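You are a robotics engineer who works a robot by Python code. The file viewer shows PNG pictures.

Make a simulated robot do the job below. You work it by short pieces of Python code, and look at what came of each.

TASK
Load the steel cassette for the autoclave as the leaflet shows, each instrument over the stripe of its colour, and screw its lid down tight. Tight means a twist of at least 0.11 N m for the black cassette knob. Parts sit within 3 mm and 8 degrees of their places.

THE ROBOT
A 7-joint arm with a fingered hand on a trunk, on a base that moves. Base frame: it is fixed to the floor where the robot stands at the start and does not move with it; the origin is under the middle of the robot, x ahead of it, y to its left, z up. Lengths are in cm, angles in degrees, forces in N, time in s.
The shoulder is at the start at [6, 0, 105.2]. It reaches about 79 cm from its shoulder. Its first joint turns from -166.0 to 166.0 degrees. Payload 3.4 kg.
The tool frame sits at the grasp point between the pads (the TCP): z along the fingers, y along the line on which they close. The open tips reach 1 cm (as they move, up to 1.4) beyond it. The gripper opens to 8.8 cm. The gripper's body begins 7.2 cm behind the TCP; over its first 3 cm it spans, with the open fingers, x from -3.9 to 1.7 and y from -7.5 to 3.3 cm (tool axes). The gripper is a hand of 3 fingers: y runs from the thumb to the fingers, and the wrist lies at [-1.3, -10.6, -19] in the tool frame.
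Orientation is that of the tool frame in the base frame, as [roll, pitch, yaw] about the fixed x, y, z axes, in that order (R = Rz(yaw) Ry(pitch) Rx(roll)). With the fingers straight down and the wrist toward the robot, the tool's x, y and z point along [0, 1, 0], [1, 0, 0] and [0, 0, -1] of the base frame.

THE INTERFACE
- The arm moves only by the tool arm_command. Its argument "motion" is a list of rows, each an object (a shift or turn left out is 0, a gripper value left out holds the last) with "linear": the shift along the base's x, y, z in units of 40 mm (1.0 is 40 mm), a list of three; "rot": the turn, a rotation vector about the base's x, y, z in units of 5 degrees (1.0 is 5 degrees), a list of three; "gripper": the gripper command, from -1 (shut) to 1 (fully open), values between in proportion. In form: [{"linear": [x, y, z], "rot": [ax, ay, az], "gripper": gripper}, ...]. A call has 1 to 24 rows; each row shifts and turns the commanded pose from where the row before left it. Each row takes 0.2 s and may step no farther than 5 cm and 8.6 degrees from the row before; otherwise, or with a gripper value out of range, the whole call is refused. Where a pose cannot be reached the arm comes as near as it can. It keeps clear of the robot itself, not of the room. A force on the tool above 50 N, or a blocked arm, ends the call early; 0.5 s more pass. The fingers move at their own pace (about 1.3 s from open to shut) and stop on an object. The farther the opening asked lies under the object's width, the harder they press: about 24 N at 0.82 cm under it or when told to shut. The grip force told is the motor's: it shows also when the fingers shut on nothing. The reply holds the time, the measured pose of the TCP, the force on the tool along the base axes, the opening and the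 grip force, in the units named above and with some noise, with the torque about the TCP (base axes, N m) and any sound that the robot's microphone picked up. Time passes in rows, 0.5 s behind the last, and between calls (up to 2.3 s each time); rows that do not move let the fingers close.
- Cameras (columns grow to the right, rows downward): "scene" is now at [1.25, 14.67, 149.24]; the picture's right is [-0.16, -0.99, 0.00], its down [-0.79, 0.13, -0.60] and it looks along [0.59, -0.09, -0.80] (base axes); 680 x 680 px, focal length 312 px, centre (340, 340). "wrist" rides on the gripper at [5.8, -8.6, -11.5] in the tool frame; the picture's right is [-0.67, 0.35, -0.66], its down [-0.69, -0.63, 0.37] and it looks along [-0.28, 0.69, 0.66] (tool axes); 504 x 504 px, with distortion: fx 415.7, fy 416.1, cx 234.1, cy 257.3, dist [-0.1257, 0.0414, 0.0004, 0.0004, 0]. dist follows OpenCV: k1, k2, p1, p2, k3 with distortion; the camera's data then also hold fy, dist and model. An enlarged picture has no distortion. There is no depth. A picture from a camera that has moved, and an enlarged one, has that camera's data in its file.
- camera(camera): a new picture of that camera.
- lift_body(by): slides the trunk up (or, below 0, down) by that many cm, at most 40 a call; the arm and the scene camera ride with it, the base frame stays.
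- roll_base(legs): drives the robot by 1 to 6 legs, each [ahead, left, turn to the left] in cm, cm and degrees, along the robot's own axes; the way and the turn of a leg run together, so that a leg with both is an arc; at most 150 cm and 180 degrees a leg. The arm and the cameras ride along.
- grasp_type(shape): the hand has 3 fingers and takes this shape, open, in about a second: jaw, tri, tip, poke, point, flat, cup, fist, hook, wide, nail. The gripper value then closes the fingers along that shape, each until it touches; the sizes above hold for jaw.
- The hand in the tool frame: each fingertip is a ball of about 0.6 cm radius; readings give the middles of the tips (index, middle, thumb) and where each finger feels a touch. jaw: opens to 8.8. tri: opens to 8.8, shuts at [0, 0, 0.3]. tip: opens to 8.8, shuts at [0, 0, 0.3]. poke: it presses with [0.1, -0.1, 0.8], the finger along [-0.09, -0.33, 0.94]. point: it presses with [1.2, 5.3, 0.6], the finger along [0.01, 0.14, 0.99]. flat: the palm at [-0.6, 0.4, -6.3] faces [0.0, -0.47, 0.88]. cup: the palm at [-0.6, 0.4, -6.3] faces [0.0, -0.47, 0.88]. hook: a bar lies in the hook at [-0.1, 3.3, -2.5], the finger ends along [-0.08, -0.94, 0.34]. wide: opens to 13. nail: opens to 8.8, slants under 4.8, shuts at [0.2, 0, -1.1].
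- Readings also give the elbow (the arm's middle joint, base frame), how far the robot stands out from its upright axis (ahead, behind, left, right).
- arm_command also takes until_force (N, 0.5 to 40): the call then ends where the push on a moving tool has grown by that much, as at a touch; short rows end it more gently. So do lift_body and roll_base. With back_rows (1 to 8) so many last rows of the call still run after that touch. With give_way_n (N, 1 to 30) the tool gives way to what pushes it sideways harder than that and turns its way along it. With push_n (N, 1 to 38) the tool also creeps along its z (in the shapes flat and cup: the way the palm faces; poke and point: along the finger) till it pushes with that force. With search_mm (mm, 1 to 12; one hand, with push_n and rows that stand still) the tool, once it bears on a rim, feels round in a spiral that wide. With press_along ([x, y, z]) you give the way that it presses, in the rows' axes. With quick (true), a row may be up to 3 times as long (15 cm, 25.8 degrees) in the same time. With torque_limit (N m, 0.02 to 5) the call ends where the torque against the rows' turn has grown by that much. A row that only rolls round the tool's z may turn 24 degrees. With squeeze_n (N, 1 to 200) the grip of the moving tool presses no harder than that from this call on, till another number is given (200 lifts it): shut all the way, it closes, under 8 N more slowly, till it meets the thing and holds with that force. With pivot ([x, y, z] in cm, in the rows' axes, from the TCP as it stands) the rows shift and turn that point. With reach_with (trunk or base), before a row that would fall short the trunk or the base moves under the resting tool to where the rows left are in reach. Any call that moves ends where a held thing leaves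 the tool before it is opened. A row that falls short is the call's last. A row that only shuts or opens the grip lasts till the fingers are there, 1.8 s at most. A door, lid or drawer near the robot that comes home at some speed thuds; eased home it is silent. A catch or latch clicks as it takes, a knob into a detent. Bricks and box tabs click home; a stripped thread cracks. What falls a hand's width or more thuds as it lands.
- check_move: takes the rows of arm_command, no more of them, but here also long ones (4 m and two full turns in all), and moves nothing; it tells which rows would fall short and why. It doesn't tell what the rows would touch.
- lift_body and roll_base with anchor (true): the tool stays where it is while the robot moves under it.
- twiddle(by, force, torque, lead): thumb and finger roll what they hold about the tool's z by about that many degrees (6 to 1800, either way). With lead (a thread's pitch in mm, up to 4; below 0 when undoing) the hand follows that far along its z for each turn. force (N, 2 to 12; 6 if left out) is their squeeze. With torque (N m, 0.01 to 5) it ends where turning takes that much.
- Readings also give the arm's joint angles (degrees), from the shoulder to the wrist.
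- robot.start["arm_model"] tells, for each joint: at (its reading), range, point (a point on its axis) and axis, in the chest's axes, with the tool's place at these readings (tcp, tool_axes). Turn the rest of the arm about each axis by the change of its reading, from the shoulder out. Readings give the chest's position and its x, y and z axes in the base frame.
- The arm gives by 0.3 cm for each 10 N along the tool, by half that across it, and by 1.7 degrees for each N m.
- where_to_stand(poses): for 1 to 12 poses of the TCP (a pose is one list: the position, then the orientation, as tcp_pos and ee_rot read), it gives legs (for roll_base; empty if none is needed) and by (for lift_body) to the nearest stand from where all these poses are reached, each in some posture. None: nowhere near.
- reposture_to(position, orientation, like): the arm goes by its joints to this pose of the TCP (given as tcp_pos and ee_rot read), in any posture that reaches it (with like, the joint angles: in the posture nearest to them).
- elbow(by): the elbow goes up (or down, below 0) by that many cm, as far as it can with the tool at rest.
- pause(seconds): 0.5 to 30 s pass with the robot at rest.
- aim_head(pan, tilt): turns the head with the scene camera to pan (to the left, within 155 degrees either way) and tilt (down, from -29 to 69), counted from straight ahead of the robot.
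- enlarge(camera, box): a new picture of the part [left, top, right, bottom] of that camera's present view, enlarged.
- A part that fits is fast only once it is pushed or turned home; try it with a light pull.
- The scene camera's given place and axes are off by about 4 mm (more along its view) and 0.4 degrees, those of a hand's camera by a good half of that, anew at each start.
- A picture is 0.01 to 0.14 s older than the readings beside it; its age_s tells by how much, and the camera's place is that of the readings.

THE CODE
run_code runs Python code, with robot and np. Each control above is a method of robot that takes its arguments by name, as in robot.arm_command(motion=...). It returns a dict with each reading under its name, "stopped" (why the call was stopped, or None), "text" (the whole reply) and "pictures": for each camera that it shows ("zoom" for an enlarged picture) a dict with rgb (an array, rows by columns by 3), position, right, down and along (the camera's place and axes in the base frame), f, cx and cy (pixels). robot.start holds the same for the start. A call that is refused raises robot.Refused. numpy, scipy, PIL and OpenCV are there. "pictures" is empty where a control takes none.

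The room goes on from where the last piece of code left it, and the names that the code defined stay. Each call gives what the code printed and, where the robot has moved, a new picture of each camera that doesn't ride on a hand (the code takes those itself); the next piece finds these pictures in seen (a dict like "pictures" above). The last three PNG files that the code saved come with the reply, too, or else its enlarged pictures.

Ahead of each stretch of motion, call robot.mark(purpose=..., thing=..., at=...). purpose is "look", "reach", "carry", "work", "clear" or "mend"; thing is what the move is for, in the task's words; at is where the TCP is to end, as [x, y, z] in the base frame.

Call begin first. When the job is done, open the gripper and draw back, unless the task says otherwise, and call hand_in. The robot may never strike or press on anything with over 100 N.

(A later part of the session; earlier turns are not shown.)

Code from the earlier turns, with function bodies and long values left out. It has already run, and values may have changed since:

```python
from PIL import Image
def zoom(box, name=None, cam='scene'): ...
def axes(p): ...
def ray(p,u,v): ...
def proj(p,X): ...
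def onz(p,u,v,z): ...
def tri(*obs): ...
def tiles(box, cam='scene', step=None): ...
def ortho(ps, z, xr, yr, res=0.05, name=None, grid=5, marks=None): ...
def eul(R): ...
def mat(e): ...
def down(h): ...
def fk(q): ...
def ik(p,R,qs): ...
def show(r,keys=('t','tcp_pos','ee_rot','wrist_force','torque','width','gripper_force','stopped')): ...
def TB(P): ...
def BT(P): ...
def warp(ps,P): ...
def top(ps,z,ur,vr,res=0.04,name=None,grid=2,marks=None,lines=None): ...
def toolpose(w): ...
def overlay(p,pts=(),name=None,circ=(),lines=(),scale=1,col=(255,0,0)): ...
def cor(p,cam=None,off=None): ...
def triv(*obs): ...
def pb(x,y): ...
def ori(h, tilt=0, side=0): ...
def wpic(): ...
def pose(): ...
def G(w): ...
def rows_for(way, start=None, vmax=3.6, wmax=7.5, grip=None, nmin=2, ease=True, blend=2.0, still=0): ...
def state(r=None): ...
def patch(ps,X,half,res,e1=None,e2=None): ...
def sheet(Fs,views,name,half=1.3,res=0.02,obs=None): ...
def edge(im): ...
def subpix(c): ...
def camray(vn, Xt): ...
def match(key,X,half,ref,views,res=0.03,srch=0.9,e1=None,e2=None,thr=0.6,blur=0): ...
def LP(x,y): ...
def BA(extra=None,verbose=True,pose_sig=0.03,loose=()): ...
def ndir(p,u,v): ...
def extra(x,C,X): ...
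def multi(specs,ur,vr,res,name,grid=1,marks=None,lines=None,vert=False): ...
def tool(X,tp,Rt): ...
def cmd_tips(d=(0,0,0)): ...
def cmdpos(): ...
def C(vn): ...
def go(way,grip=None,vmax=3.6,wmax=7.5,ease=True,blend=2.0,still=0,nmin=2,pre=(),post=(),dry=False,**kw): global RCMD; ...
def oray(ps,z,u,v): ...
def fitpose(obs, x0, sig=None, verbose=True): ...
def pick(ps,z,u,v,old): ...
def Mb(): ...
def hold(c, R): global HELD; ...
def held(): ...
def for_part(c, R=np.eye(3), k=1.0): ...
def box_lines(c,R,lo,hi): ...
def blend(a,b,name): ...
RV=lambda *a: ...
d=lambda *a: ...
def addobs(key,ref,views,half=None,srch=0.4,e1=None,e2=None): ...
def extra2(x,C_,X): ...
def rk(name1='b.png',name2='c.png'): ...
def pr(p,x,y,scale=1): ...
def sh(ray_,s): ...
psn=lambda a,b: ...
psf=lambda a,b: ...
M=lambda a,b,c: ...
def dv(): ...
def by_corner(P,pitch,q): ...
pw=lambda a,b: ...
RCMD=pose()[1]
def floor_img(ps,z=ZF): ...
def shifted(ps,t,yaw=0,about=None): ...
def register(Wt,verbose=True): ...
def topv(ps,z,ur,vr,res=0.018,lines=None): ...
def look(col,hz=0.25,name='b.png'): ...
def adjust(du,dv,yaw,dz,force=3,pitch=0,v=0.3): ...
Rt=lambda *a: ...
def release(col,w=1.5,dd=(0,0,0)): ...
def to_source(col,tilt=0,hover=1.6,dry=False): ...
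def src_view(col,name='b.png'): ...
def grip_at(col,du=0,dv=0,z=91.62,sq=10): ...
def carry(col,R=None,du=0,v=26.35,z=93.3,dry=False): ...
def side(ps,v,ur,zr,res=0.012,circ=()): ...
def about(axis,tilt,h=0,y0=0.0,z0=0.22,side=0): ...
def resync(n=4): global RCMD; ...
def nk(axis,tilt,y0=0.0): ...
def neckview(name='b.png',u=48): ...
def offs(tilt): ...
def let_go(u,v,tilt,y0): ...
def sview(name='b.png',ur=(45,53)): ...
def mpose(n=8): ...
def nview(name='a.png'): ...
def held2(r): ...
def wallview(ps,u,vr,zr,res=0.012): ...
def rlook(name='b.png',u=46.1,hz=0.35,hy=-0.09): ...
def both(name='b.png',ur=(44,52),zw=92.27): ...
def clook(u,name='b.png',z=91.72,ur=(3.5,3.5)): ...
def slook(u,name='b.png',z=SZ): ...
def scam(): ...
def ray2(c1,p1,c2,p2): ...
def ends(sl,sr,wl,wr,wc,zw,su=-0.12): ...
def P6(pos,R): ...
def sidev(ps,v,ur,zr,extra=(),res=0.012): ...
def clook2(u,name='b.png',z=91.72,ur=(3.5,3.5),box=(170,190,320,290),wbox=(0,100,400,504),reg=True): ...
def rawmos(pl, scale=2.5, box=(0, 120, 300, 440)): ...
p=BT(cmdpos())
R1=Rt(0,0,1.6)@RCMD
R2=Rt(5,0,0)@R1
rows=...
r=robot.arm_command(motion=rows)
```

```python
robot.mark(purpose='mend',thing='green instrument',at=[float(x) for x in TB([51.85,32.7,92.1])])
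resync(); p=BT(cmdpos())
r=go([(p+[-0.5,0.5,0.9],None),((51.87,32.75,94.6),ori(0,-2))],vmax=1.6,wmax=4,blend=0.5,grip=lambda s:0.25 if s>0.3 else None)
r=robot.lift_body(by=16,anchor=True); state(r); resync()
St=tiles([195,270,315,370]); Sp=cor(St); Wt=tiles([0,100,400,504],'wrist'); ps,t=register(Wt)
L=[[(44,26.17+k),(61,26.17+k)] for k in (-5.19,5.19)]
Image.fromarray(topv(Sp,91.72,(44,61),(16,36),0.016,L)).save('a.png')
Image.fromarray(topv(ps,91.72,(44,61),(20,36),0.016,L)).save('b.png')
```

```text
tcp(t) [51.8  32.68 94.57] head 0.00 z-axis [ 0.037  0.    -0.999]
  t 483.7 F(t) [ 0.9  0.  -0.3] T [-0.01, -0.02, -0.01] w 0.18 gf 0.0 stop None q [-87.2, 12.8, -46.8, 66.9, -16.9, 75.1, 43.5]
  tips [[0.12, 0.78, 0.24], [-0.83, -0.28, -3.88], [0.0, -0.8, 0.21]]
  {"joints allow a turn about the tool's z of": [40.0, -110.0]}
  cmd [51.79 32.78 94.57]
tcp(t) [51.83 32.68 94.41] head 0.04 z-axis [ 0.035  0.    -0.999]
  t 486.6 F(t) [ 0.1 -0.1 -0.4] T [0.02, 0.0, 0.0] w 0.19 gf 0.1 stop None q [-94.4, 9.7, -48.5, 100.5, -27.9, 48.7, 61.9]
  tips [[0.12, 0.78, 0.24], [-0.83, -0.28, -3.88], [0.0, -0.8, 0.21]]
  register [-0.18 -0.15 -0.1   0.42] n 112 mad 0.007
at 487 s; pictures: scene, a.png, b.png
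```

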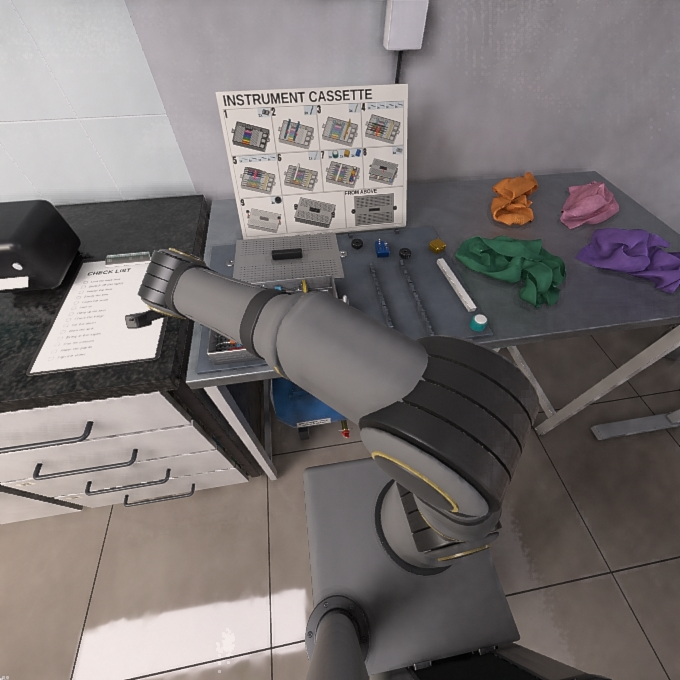

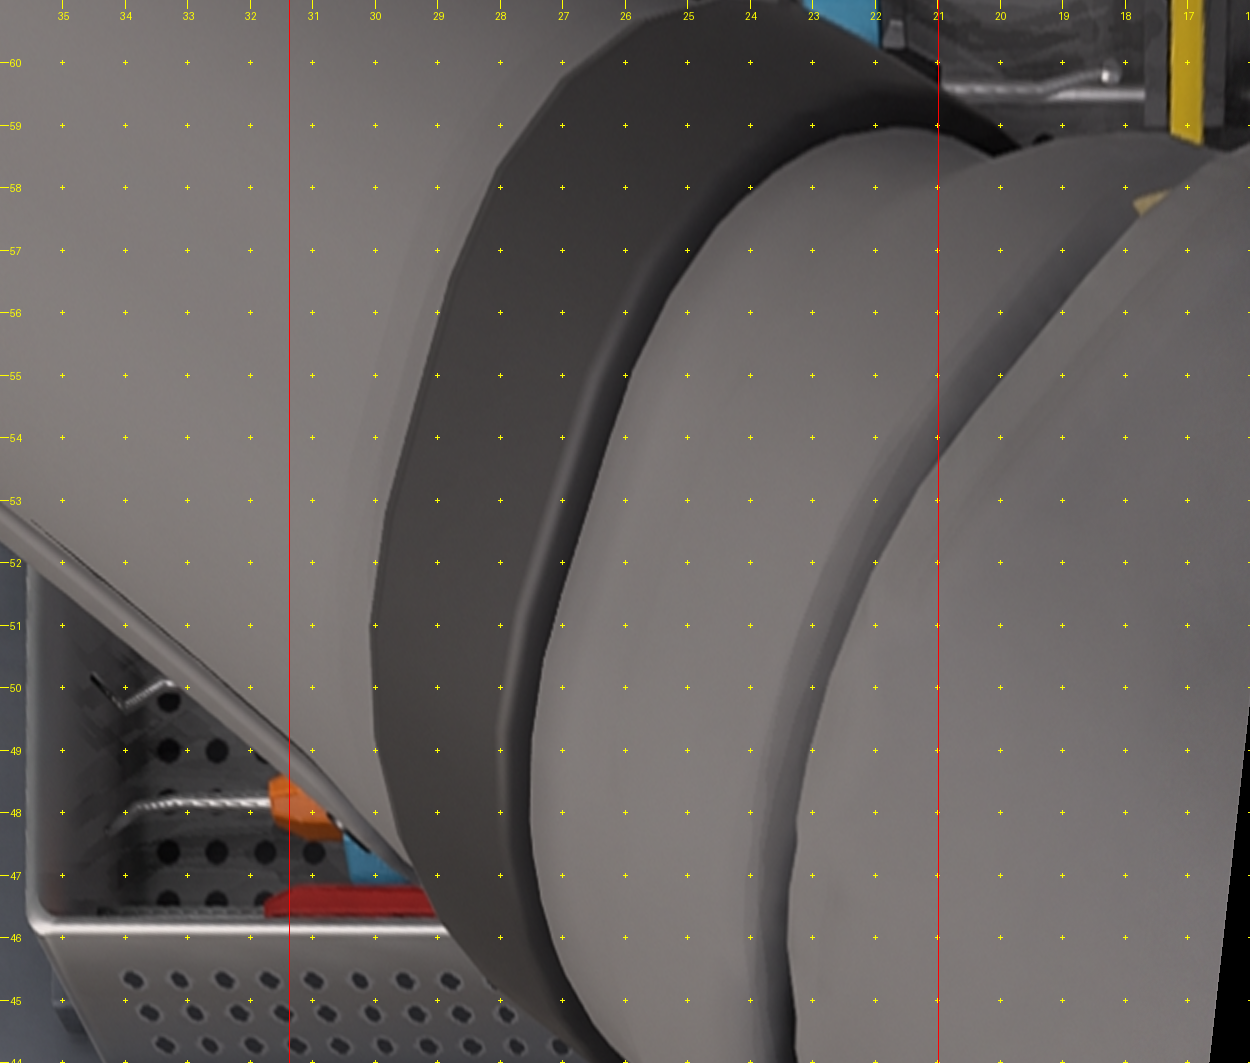

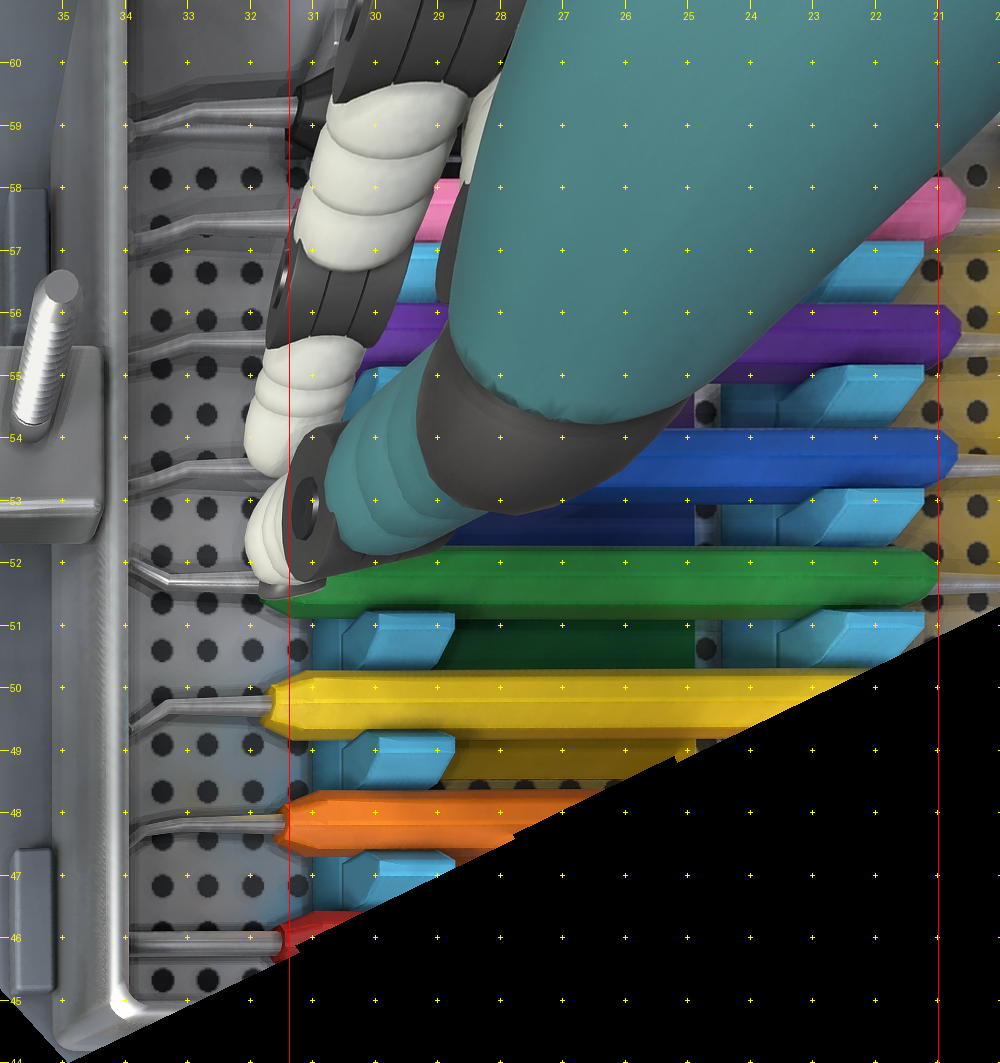

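```python
tp=BT(pose()[0])+t[:3]; c=BT(cmdpos()); E=c-tp; print(tp,E)
def endlook(name='b.png',ur=(44.5,56),box=(0,180,300,504)):
    Wt=tiles([0,100,400,504],'wrist'); ps,t=register(Wt); tp=BT(pose()[0])+t[:3]; print('  true',tp.round(2),'cam',BT(ps[0]['position']).round(2))
    L=[[(44,26.17+k),(61,26.17+k)] for k in (-5.19,5.19)]
    Image.fromarray(topv(ps,91.72,ur,(18,35),0.014,L)).save(name); return tp
r=go([(np.array([51.7,32.45,92.33])+E,None)],vmax=0.5,until_force=2)
if not r['stopped']: r=go([(np.array([51.7,31.65,92.33])+E,None)],vmax=0.2,ease=False,until_force=2)
if r['stopped']: resync()
tp=endlook()
```

```text
[51.646 32.535 94.313] [0.08  0.188 0.194]
tcp(t) [51.91 32.64 92.68] head 0.05 z-axis [ 0.036 -0.    -0.999]
  t 488.4 F(t) [0.3 0.5 1.1] T [0.01, -0.03, 0.02] w 0.19 gf 0.1 stop None q [-93.9, 10.9, -48.3, 102.8, -28.2, 45.7, 63.5]
  tips [[0.12, 0.78, 0.24], [-0.83, -0.28, -3.88], [0.0, -0.8, 0.21]]
  {"joints allow a turn about the tool's z of": [90.0, -30.0]}
  cmd [51.77 32.65 92.53]
tcp(t) [51.9  31.87 92.45] head 0.08 z-axis [ 0.035  0.001 -0.999]
  t 489.8 F(t) [ 0.3 -0.1  0. ] T [0.0, 0.01, 0.02] w 0.19 gf 0.1 stop None q [-94.1, 9.5, -48.7, 104.2, -29.4, 45.2, 63.7]
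  tips [[0.12, 0.78, 0.24], [-0.83, -0.28, -3.88], [0.0, -0.8, 0.21]]
  {"joints allow a turn about the tool's z of": [90.0, -30.0]}
  cmd [51.8  31.83 92.53]
  register [-0.11 -0.08 -0.02  0.39] n 107 mad 0.009
  true [51.78 31.79 92.43] cam [ 42.71  37.54 103.62]
at 490 s; pictures: scene, b.png
```

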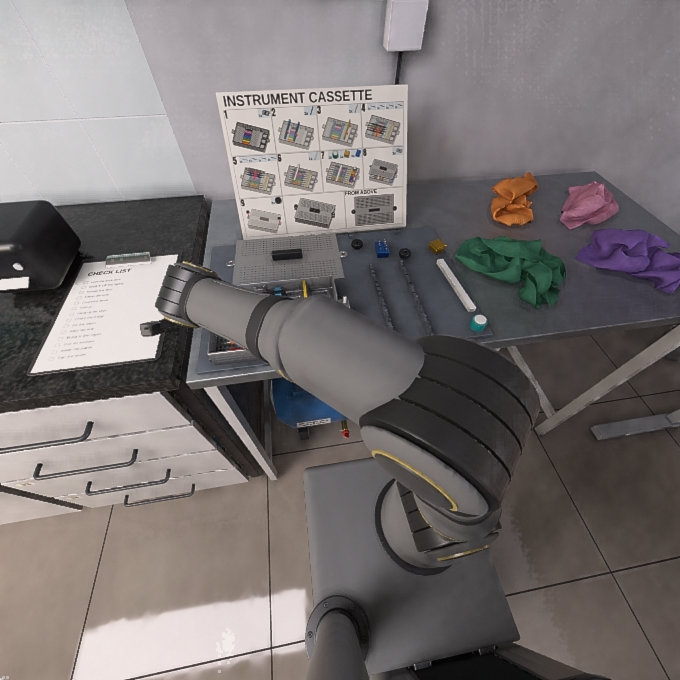

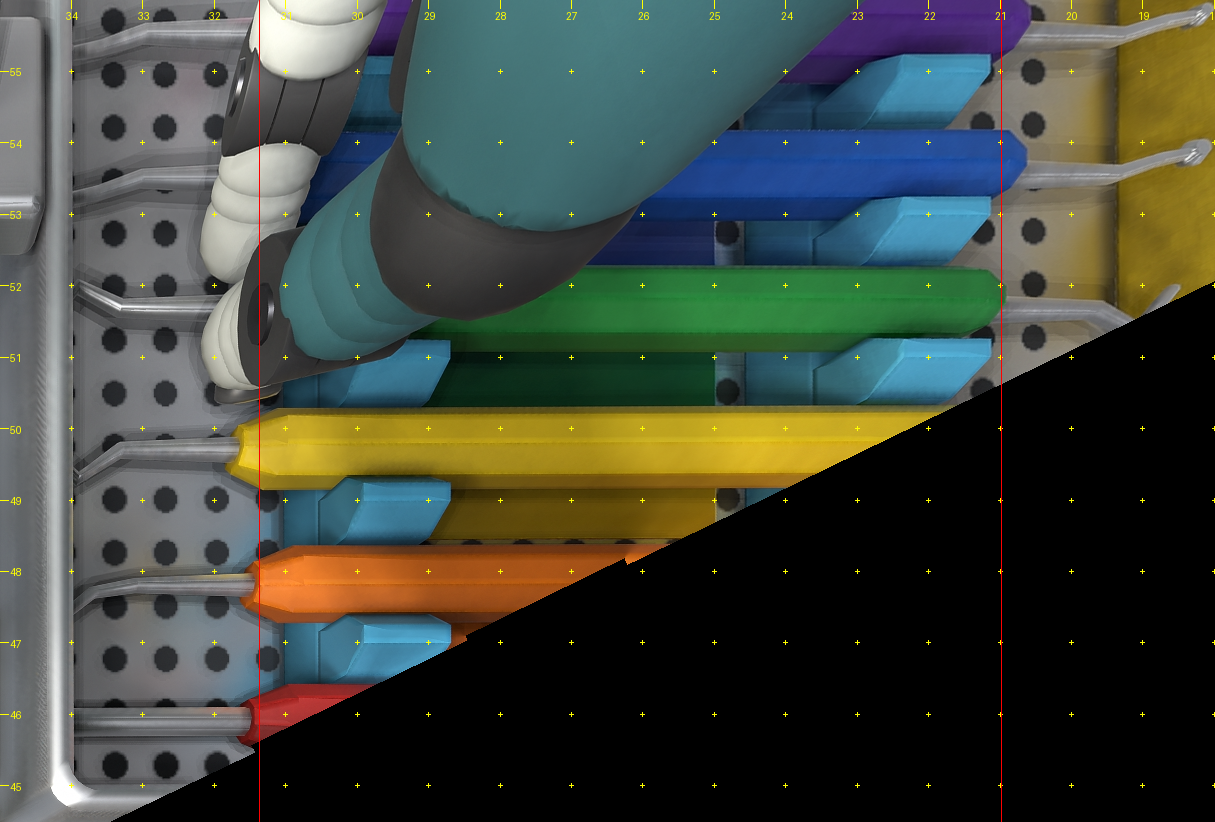

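```python
p=BT(cmdpos())
r=go([(p+[-0.05,-0.1,-0.1],None),(p+[-0.05,-0.48,-0.1],None)],vmax=0.15,ease=False,blend=0.02,until_force=2)
if r['stopped']: resync()
tp=endlook()
```

```text
tcp(t) [51.83 31.23 92.58] head 0.05 z-axis [ 0.037  0.    -0.999]
  t 491.1 F(t) [0.3 1.1 0.6] T [0.04, 0.02, 0.0] w 0.19 gf 0.1 stop None q [-94.6, 7.9, -49.0, 105.6, -31.0, 45.2, 64.6]
  tips [[0.05, 0.64, 0.45], [-0.83, -0.28, -3.88], [0.0, -0.8, 0.21]]
  {'touch': [[-0.1, 0.41, 0.53], None, None], "joints allow a turn about the tool's z of": [90.0, -30.0]}
  cmd [51.8  31.36 92.47]
  register [-0.18 -0.01 -0.17  0.37] n 126 mad 0.01
  true [51.64 31.22 92.41] cam [ 42.55  36.99 103.58]
at 491 s; pictures: scene, b.png
```

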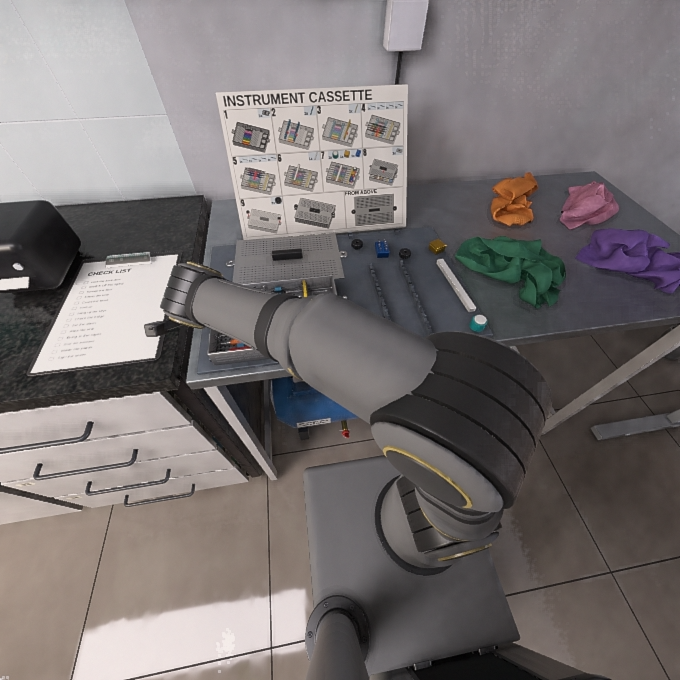

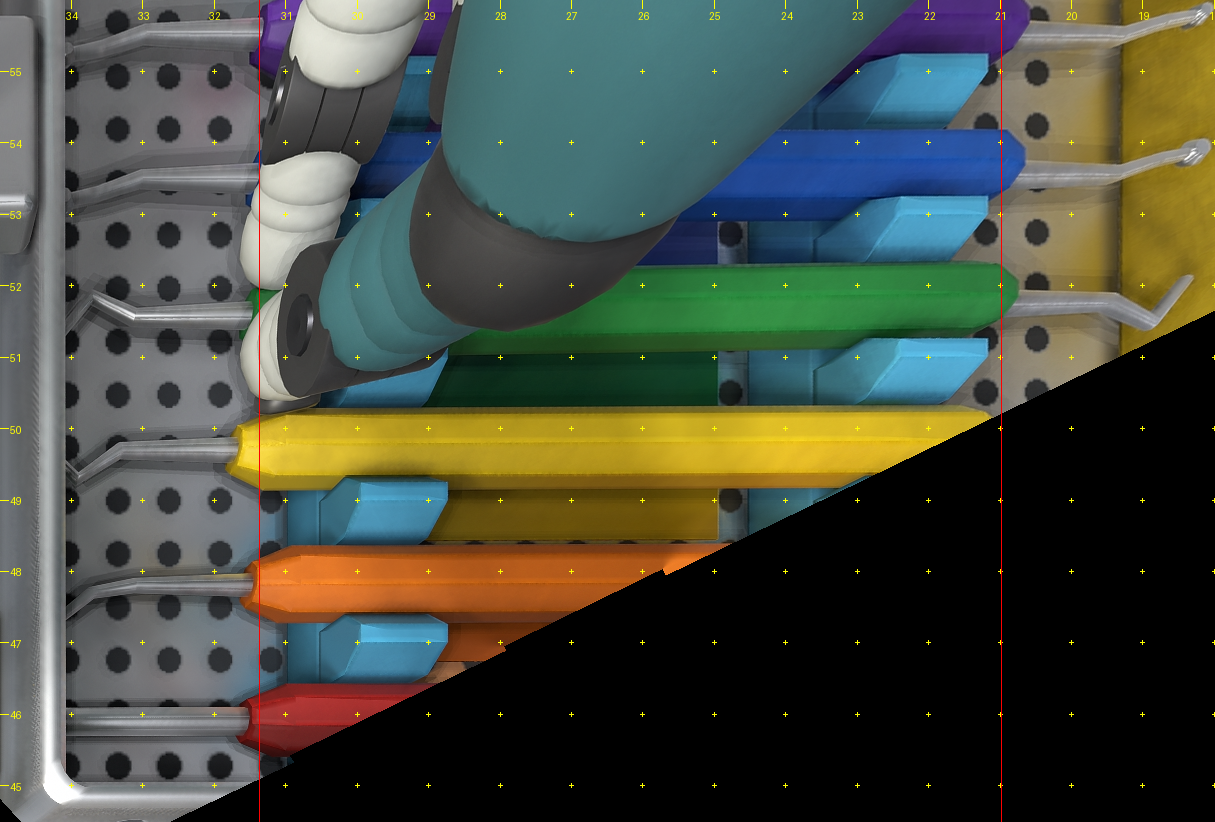

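```python
p=BT(cmdpos())
r=go([(p+[0.03,-0.27,-0.08],None)],vmax=0.12,ease=False,blend=0.02,until_force=2)
if r['stopped']: resync()
tp=endlook()
```

```text
tcp(t) [51.79 31.05 92.52] head 0.02 z-axis [ 0.036  0.001 -0.999]
  t 492.1 F(t) [2.  3.  2.3] T [0.03, -0.02, 0.0] w 0.21 gf 0.2 stop None q [-94.6, 7.3, -49.2, 106.2, -31.6, 45.0, 64.7]
  tips [[0.05, 0.64, 0.45], [-0.83, -0.28, -3.88], [0.0, -0.8, 0.21]]
  {'touch': [[-0.15, 0.35, 0.58], None, [-0.26, -0.46, 0.68]], "joints allow a turn about the tool's z of": [100.0, -30.0]}
  cmd [51.84 31.08 92.39]
  register [-0.1  -0.11 -0.13  0.42] n 150 mad 0.012
  true [51.69 30.93 92.38] cam [ 42.6   36.69 103.56]
at 492 s; pictures: scene, b.png
```

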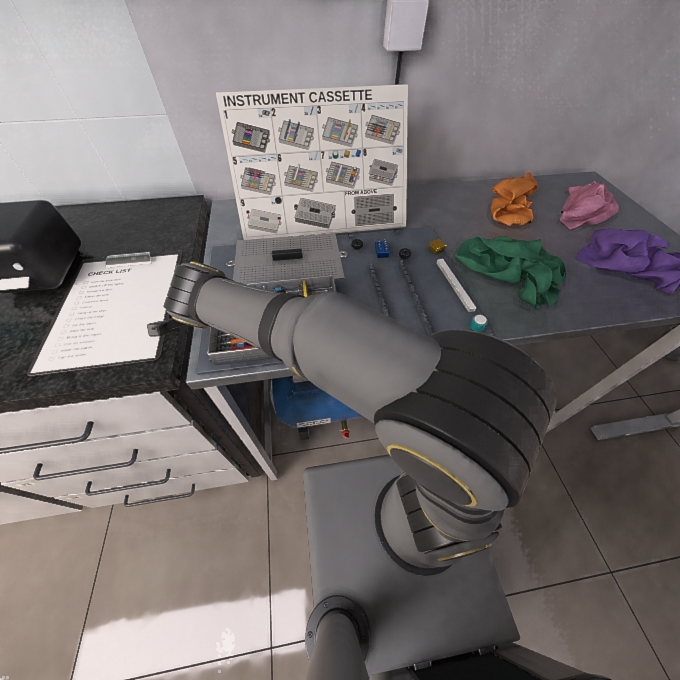

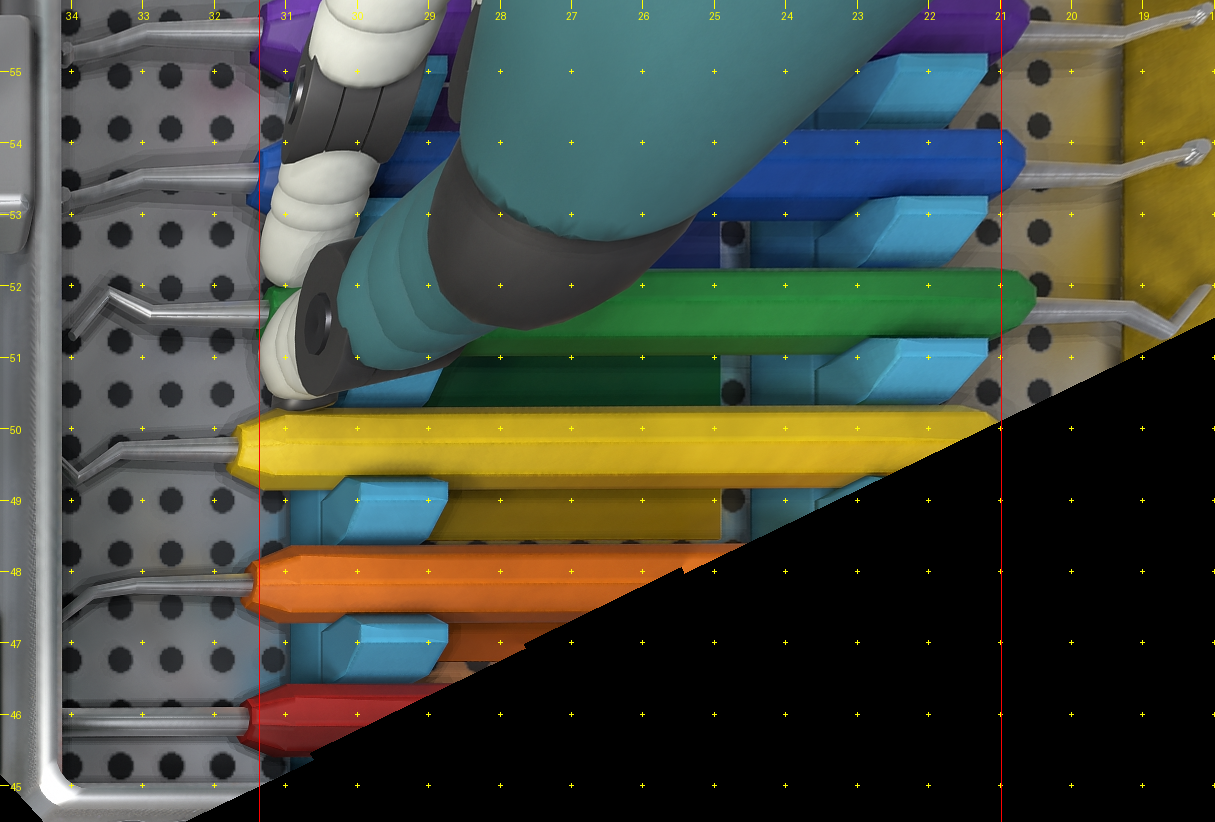

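```python
robot.mark(purpose='mend',thing='yellow instrument',at=[float(x) for x in TB([49.9,31.2,92.3])])
p=BT(cmdpos())
r=go([(p+[0,0.8,0.1],None),((51.75,32.3,93.4),None),((49.95,32.5,93.4),None),((49.9,32.45,92.32),None)],vmax=0.7,blend=0.3,ease=False,until_force=4)
if not r['stopped']: r=go([((49.9,31.3,92.3),None)],vmax=0.2,ease=False,until_force=2)
if r['stopped']: resync()
tp=endlook()
```

```text
tcp(t) [49.91 32.45 92.18] head 0.06 z-axis [ 0.038  0.    -0.999]
  t 494.3 F(t) [0.2 0.4 1.2] T [0.0, 0.04, -0.01] w 0.18 gf 0.1 stop None q [-97.0, 6.7, -47.5, 107.0, -34.1, 47.1, 69.4]
  tips [[0.05, 0.64, 0.45], [-0.83, -0.28, -3.88], [-0.09, -0.85, 0.27]]
  {'touch': [[0.08, 0.28, 0.48], None, None], "joints allow a turn about the tool's z of": [100.0, -30.0]}
  cmd [49.91 32.43 92.35]
tcp(t) [49.87 31.71 92.38] head 0.02 z-axis [ 0.037  0.001 -0.999]
  t 495.9 F(t) [1.7 0.3 1.7] T [0.01, -0.01, 0.0] w 0.25 gf 0.1 stop stopped in row 6: the force on the tool changed by as much as was asked; the commanded pose now lies on the row's line, as far along as the tool got q [-97.1, 5.0, -47.5, 108.3, -35.6, 47.3, 70.1]
  tips [[0.06, 0.76, 0.45], [-0.83, -0.28, -3.88], [0.05, -0.8, 0.24]]
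  {'touch': [[-0.05, 0.39, 0.59], None, [-0.51, -1.31, 0.51]], "joints allow a turn about the tool's z of": [100.0, -30.0], 'stopped in row 6': "the force on the tool changed by as much as was asked; the commanded pose now lies on the row's line, as far along as the tool got"}
  cmd [49.89 31.79 92.33]
  register [-0.14 -0.16 -0.17  0.4 ] n 117 mad 0.011
  true [49.73 31.55 92.21] cam [ 40.64  37.3  103.39]
at 496 s; pictures: scene, b.png
```

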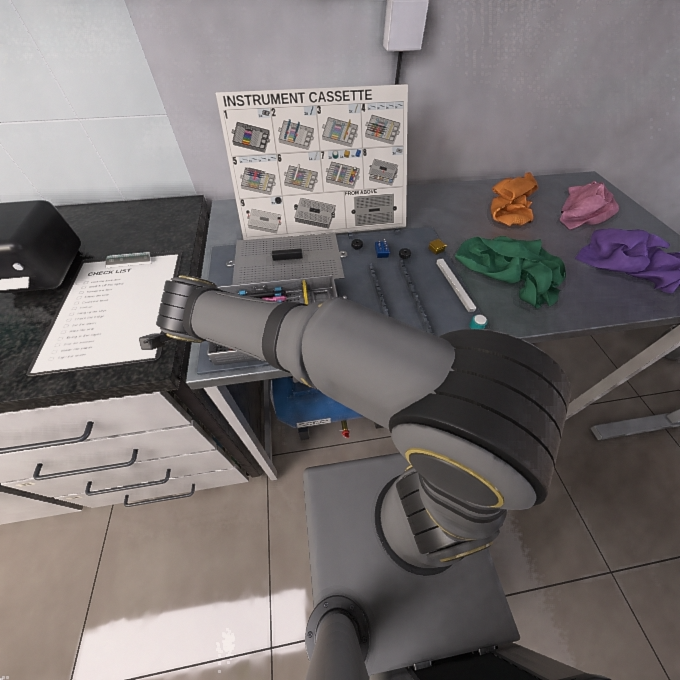

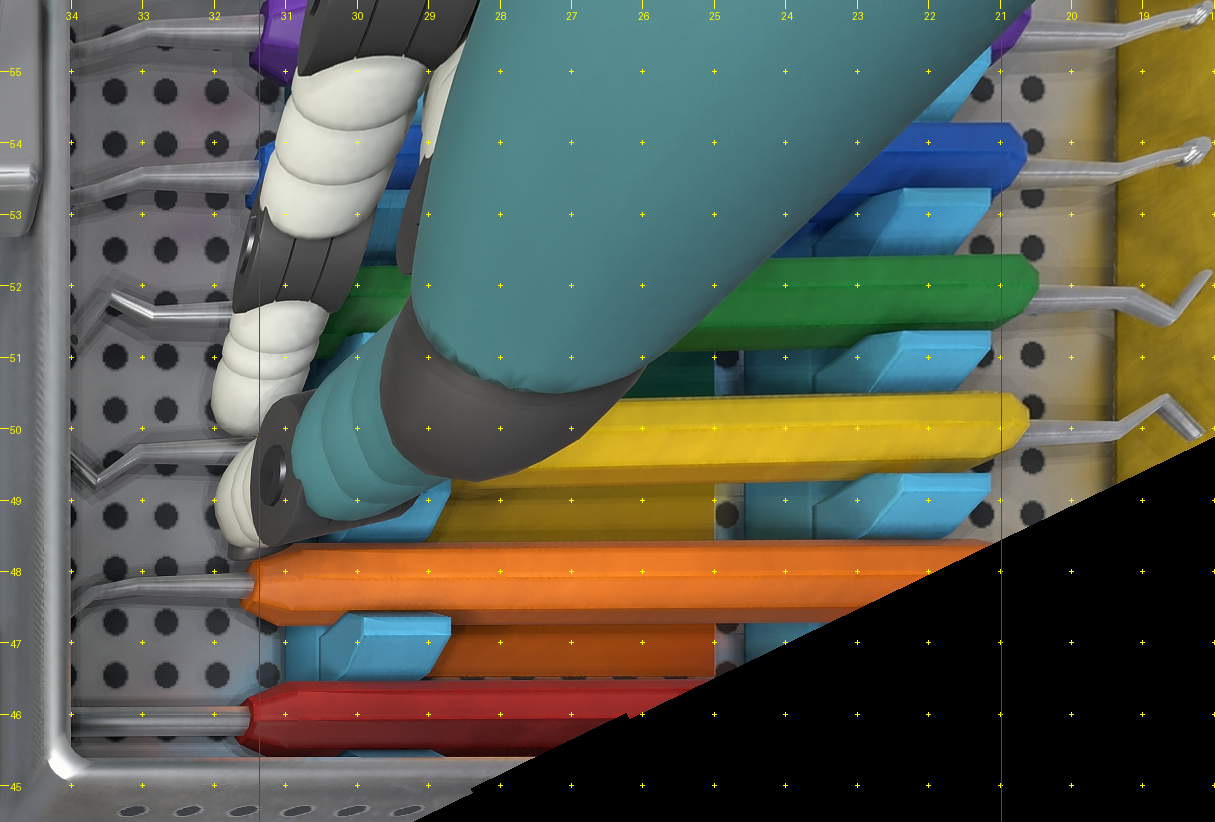

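```python
p=BT(cmdpos())
r=go([(p+[0.06,-0.05,0.04],None),(p+[0.06,-0.3,0.04],None)],vmax=0.12,ease=False,blend=0.02,until_force=3)
if r['stopped']: resync()
tp=endlook()
```

```text
tcp(t) [50.02 31.51 92.46] head 0.03 z-axis [ 0.038 -0.001 -0.999]
  t 497.1 F(t) [-0.1  0.3  0.3] T [0.02, 0.0, 0.0] w 0.43 gf 2.6 stop None q [-96.9, 4.8, -47.6, 108.4, -35.7, 47.2, 69.8]
  tips [[0.2, 0.52, 0.25], [-0.79, -0.34, -4.23], [0.11, -0.65, 0.19]]
  {'touch': [[-0.01, 0.18, 0.62], None, [-0.11, -0.17, 0.62]], "joints allow a turn about the tool's z of": [100.0, -30.0]}
  cmd [49.99 31.47 92.31]
  register [ 0.6  -0.13 -0.18  0.51] n 84 mad 0.005
  true [50.62 31.38 92.28] cam [ 41.5   37.13 103.44]
at 497 s; pictures: scene, b.png
```

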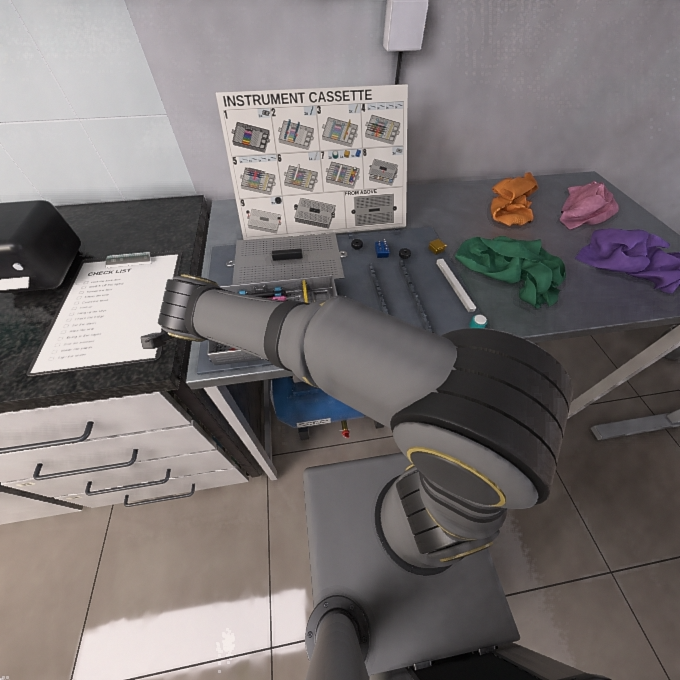

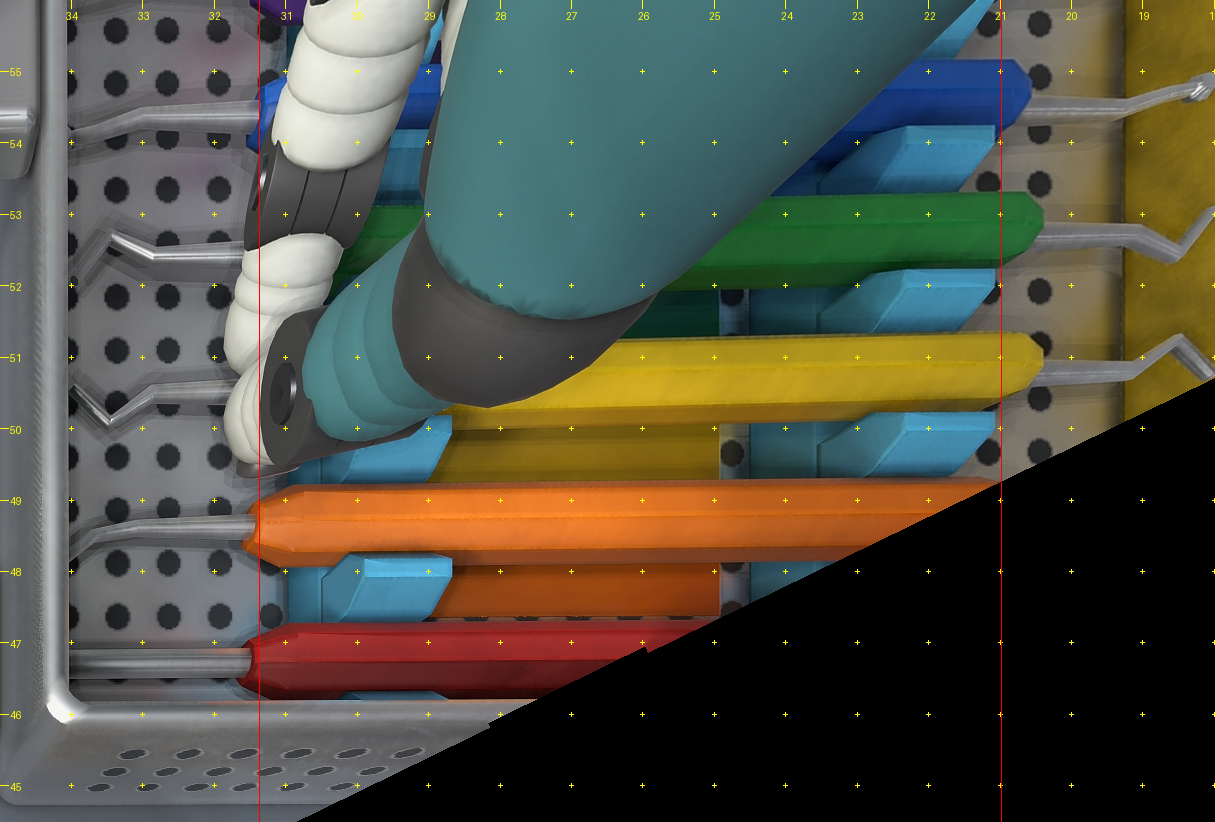

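```python
robot.mark(purpose='mend',thing='orange instrument',at=[float(x) for x in TB([48.03,31.6,92.64])])
p=BT(cmdpos())
r=go([(p+[0,0.6,0.35],None),((49.8,32.4,93.6),None),((48.08,32.5,93.6),None)],vmax=0.7,blend=0.3,ease=False,pre=[{'gripper':G(0.6)}],grip=lambda s:0.0 if s>0.45 else None,squeeze_n=3,still=1)
r=go([((48.03,32.35,92.66),None),((48.03,31.62,92.66),None)],vmax=0.25,blend=0.1,ease=False)
tp=endlook()
```

```text
tcp(t) [48.06 32.53 93.82] head -0.04 z-axis [ 0.035  0.001 -0.999]
  t 498.9 F(t) [-0.4 -0.3  0.2] T [0.02, 0.01, -0.01] w 0.0 gf 3.4 stop None q [-99.0, 2.5, -45.5, 107.7, -37.8, 51.7, 72.8]
  tips [[0.13, 0.4, 0.27], [-0.81, -0.32, -4.4], [0.01, -0.32, 0.24]]
  {"joints allow a turn about the tool's z of": [90.0, -130.0]}
  cmd [47.99 32.52 93.63]
tcp(t) [48.02 31.55 92.59] head -0.07 z-axis [ 0.038  0.    -0.999]
  t 500.7 F(t) [0.7 0.1 1.6] T [-0.01, 0.01, -0.01] w 0.0 gf 3.2 stop None q [-98.6, 1.3, -45.4, 110.6, -39.7, 50.1, 74.3]
  tips [[0.13, 0.4, 0.27], [-0.81, -0.32, -4.4], [0.01, -0.32, 0.24]]
  {"joints allow a turn about the tool's z of": [100.0, -130.0]}
  cmd [48.04 31.61 92.66]
  register [-0.01 -0.01 -0.07  0.42] n 128 mad 0.01
  true [48.01 31.55 92.52] cam [ 38.91  37.3  103.68]
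at 501 s; pictures: scene, b.png
```

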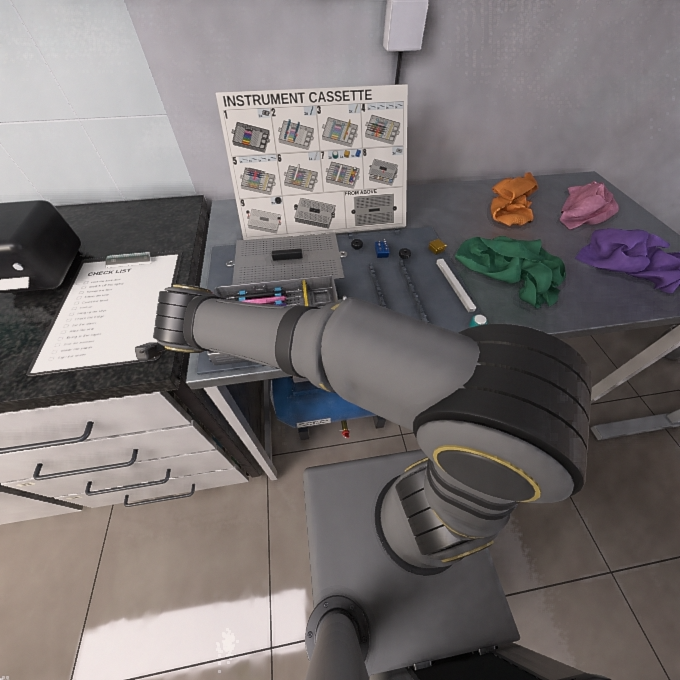

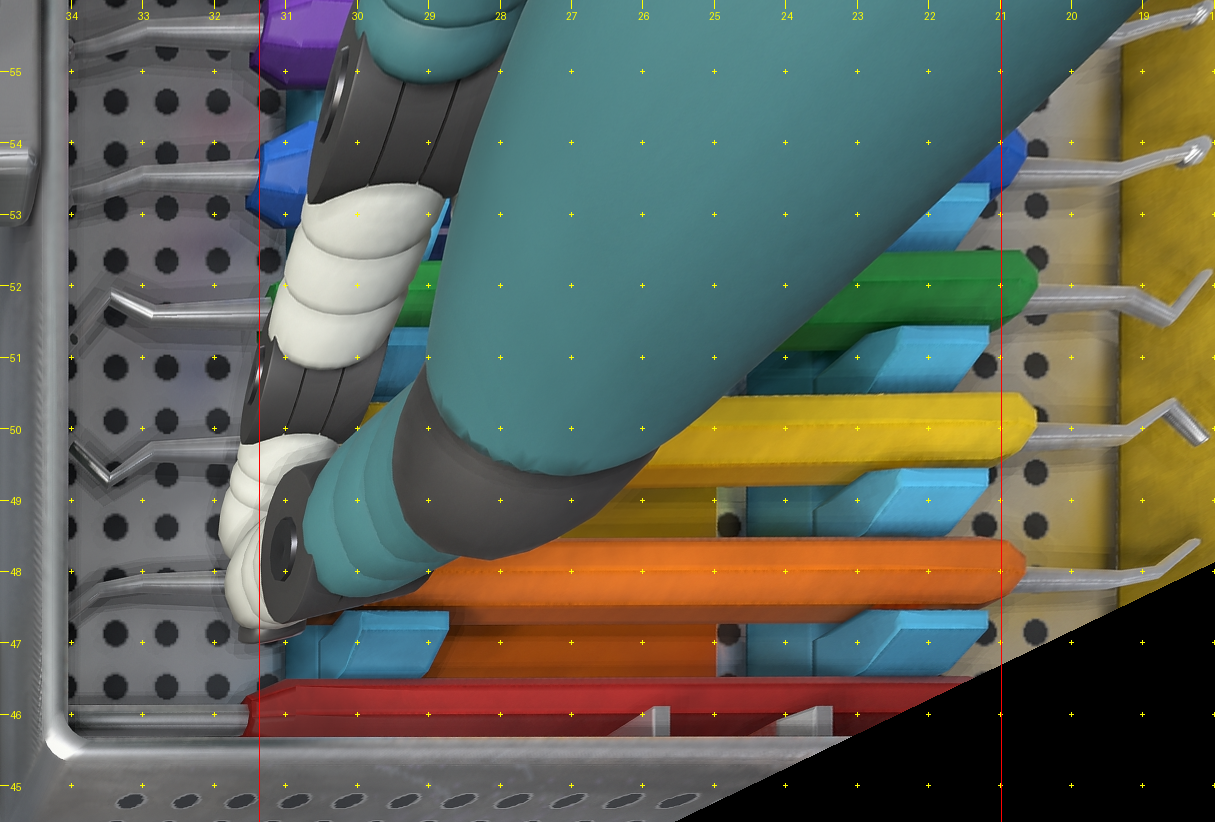

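```python
r=go([((48.02,31.45,92.64),None)],vmax=0.1,ease=False)
robot.mark(purpose='mend',thing='red instrument',at=[float(x) for x in TB([46.28,31.5,92.6])])
r=go([((48.0,32.1,93.0),None),((47.6,32.4,93.7),None),((46.55,32.45,93.5),ori(0,17)),((46.28,32.35,92.6),None)],vmax=0.6,wmax=5,blend=0.25,ease=False,until_force=4)
if r['stopped']: resync()
else: r=go([((46.28,31.5,92.6),None)],vmax=0.22,ease=False,until_force=3)
if r['stopped']: resync()
tp=endlook()
```

```text
tcp(t) [48.1 31.4 92.7] head 0.00 z-axis [ 0.038  0.001 -0.999]
  t 501.4 F(t) [0.5 1.1 1.2] T [0.0, 0.0, -0.05] w 0.0 gf 2.8 stop None q [-98.6, 0.8, -45.4, 111.0, -40.1, 50.1, 74.5]
  tips [[0.23, 0.34, 0.29], [-0.79, -0.35, -4.5], [0.01, -0.32, 0.24]]
  {"joints allow a turn about the tool's z of": [100.0, -140.0]}
  cmd [48.03 31.45 92.64]
tcp(t) [46.29 32.28 92.55] head -0.11 z-axis [-0.291 -0.003 -0.957]
  t 503.6 F(t) [0.6 0.6 0.1] T [-0.03, 0.0, -0.02] w 0.0 gf 3.2 stop None q [-88.6, 10.1, -44.4, 97.9, -8.3, 60.8, 48.6]
  tips [[0.23, 0.34, 0.29], [-0.79, -0.35, -4.5], [0.06, -0.24, 0.15]]
  {"joints allow a turn about the tool's z of": [70.0, -150.0]}
  cmd [46.29 32.33 92.57]
tcp(t) [46.25 31.56 92.63] head -0.11 z-axis [-0.289 -0.001 -0.957]
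  t 505.0 F(t) [0.4 2.  1.4] T [-0.02, 0.01, 0.0] w 0.0 gf 2.2 stop None q [-88.8, 8.4, -44.6, 99.5, -9.6, 60.4, 48.7]
  tips [[0.23, 0.34, 0.29], [-0.79, -0.35, -4.5], [0.06, -0.24, 0.15]]
  {"joints allow a turn about the tool's z of": [80.0, -150.0]}
  cmd [46.28 31.52 92.61]
  register [-0.19 -0.14 -0.16  0.38] n 157 mad 0.009
  true [46.06 31.43 92.47] cam [ 41.09  37.23 105.95]
at 505 s; pictures: scene, b.png
```

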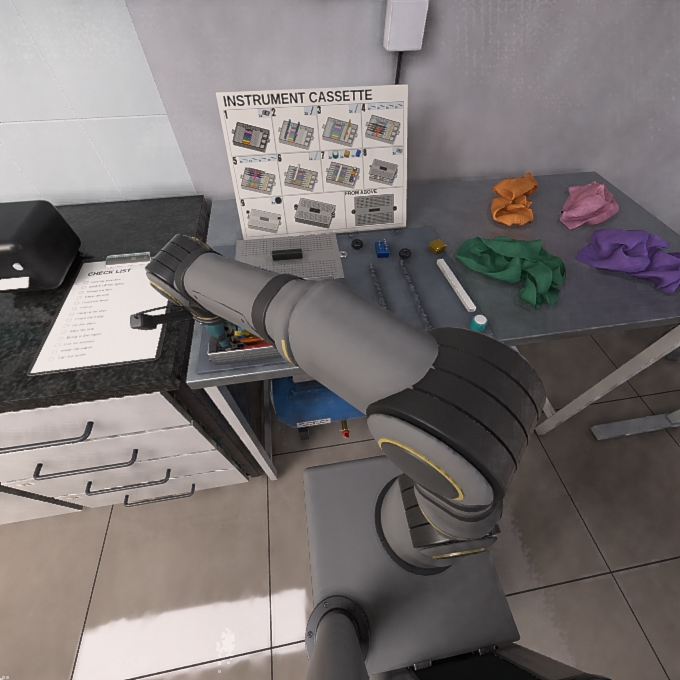

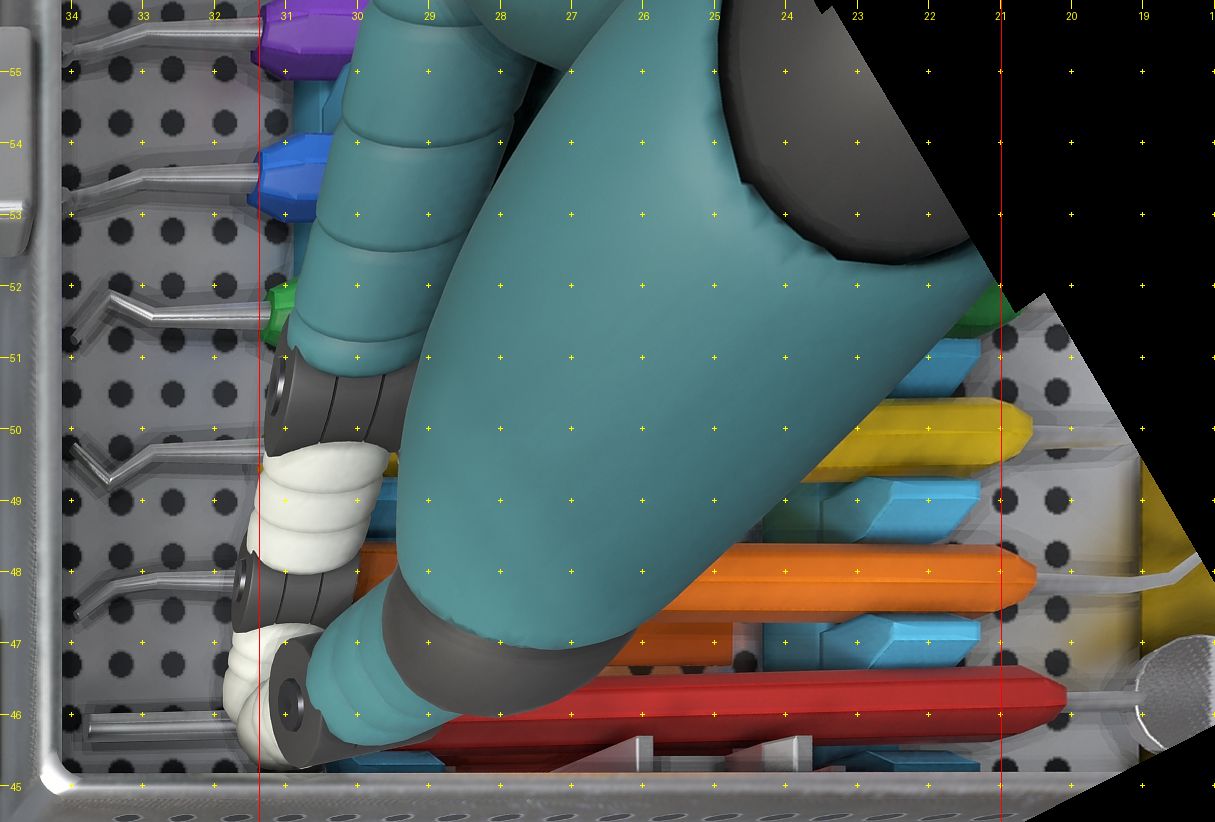

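```python
robot.mark(purpose='clear',thing='red instrument',at=[float(x) for x in TB([48,30,97])])
r=go([((46.32,31.65,92.8),None),((46.5,31.8,93.5),None),((47.5,31,97.8),ori(5,12))],vmax=1.2,blend=0.2)
Wt=tiles([0,100,400,504],'wrist'); ps,t=register(Wt)
L=[[(44,26.17+k),(61,26.17+k)] for k in (-5.19,5.19)]
Image.fromarray(topv(ps,91.72,(44,61),(16,36),0.016,L)).save('b.png')
St=tiles([195,270,315,370]); Sp=cor(St); Image.fromarray(topv(Sp,91.72,(44,61),(16,36),0.016,L)).save('a.png')
```

```text
tcp(t) [47.54 30.94 97.89] head 5.03 z-axis [-0.207 -0.027 -0.978]
  t 506.8 F(t) [-0.1 -0.7  0.4] T [0.01, 0.01, 0.02] w 0.0 gf 3.3 stop None q [-88.7, 4.0, -43.8, 94.5, -14.8, 64.1, 44.4]
  tips [[0.23, 0.34, 0.29], [-0.79, -0.35, -4.5], [0.06, -0.24, 0.15]]
  {"joints allow a turn about the tool's z of": [70.0, -130.0]}
  cmd [47.51 31.   97.8 ]
  register [-0.21 -0.09 -0.26 -0.06] n 99 mad 0.009
at 507 s; pictures: scene, b.png, a.png
```

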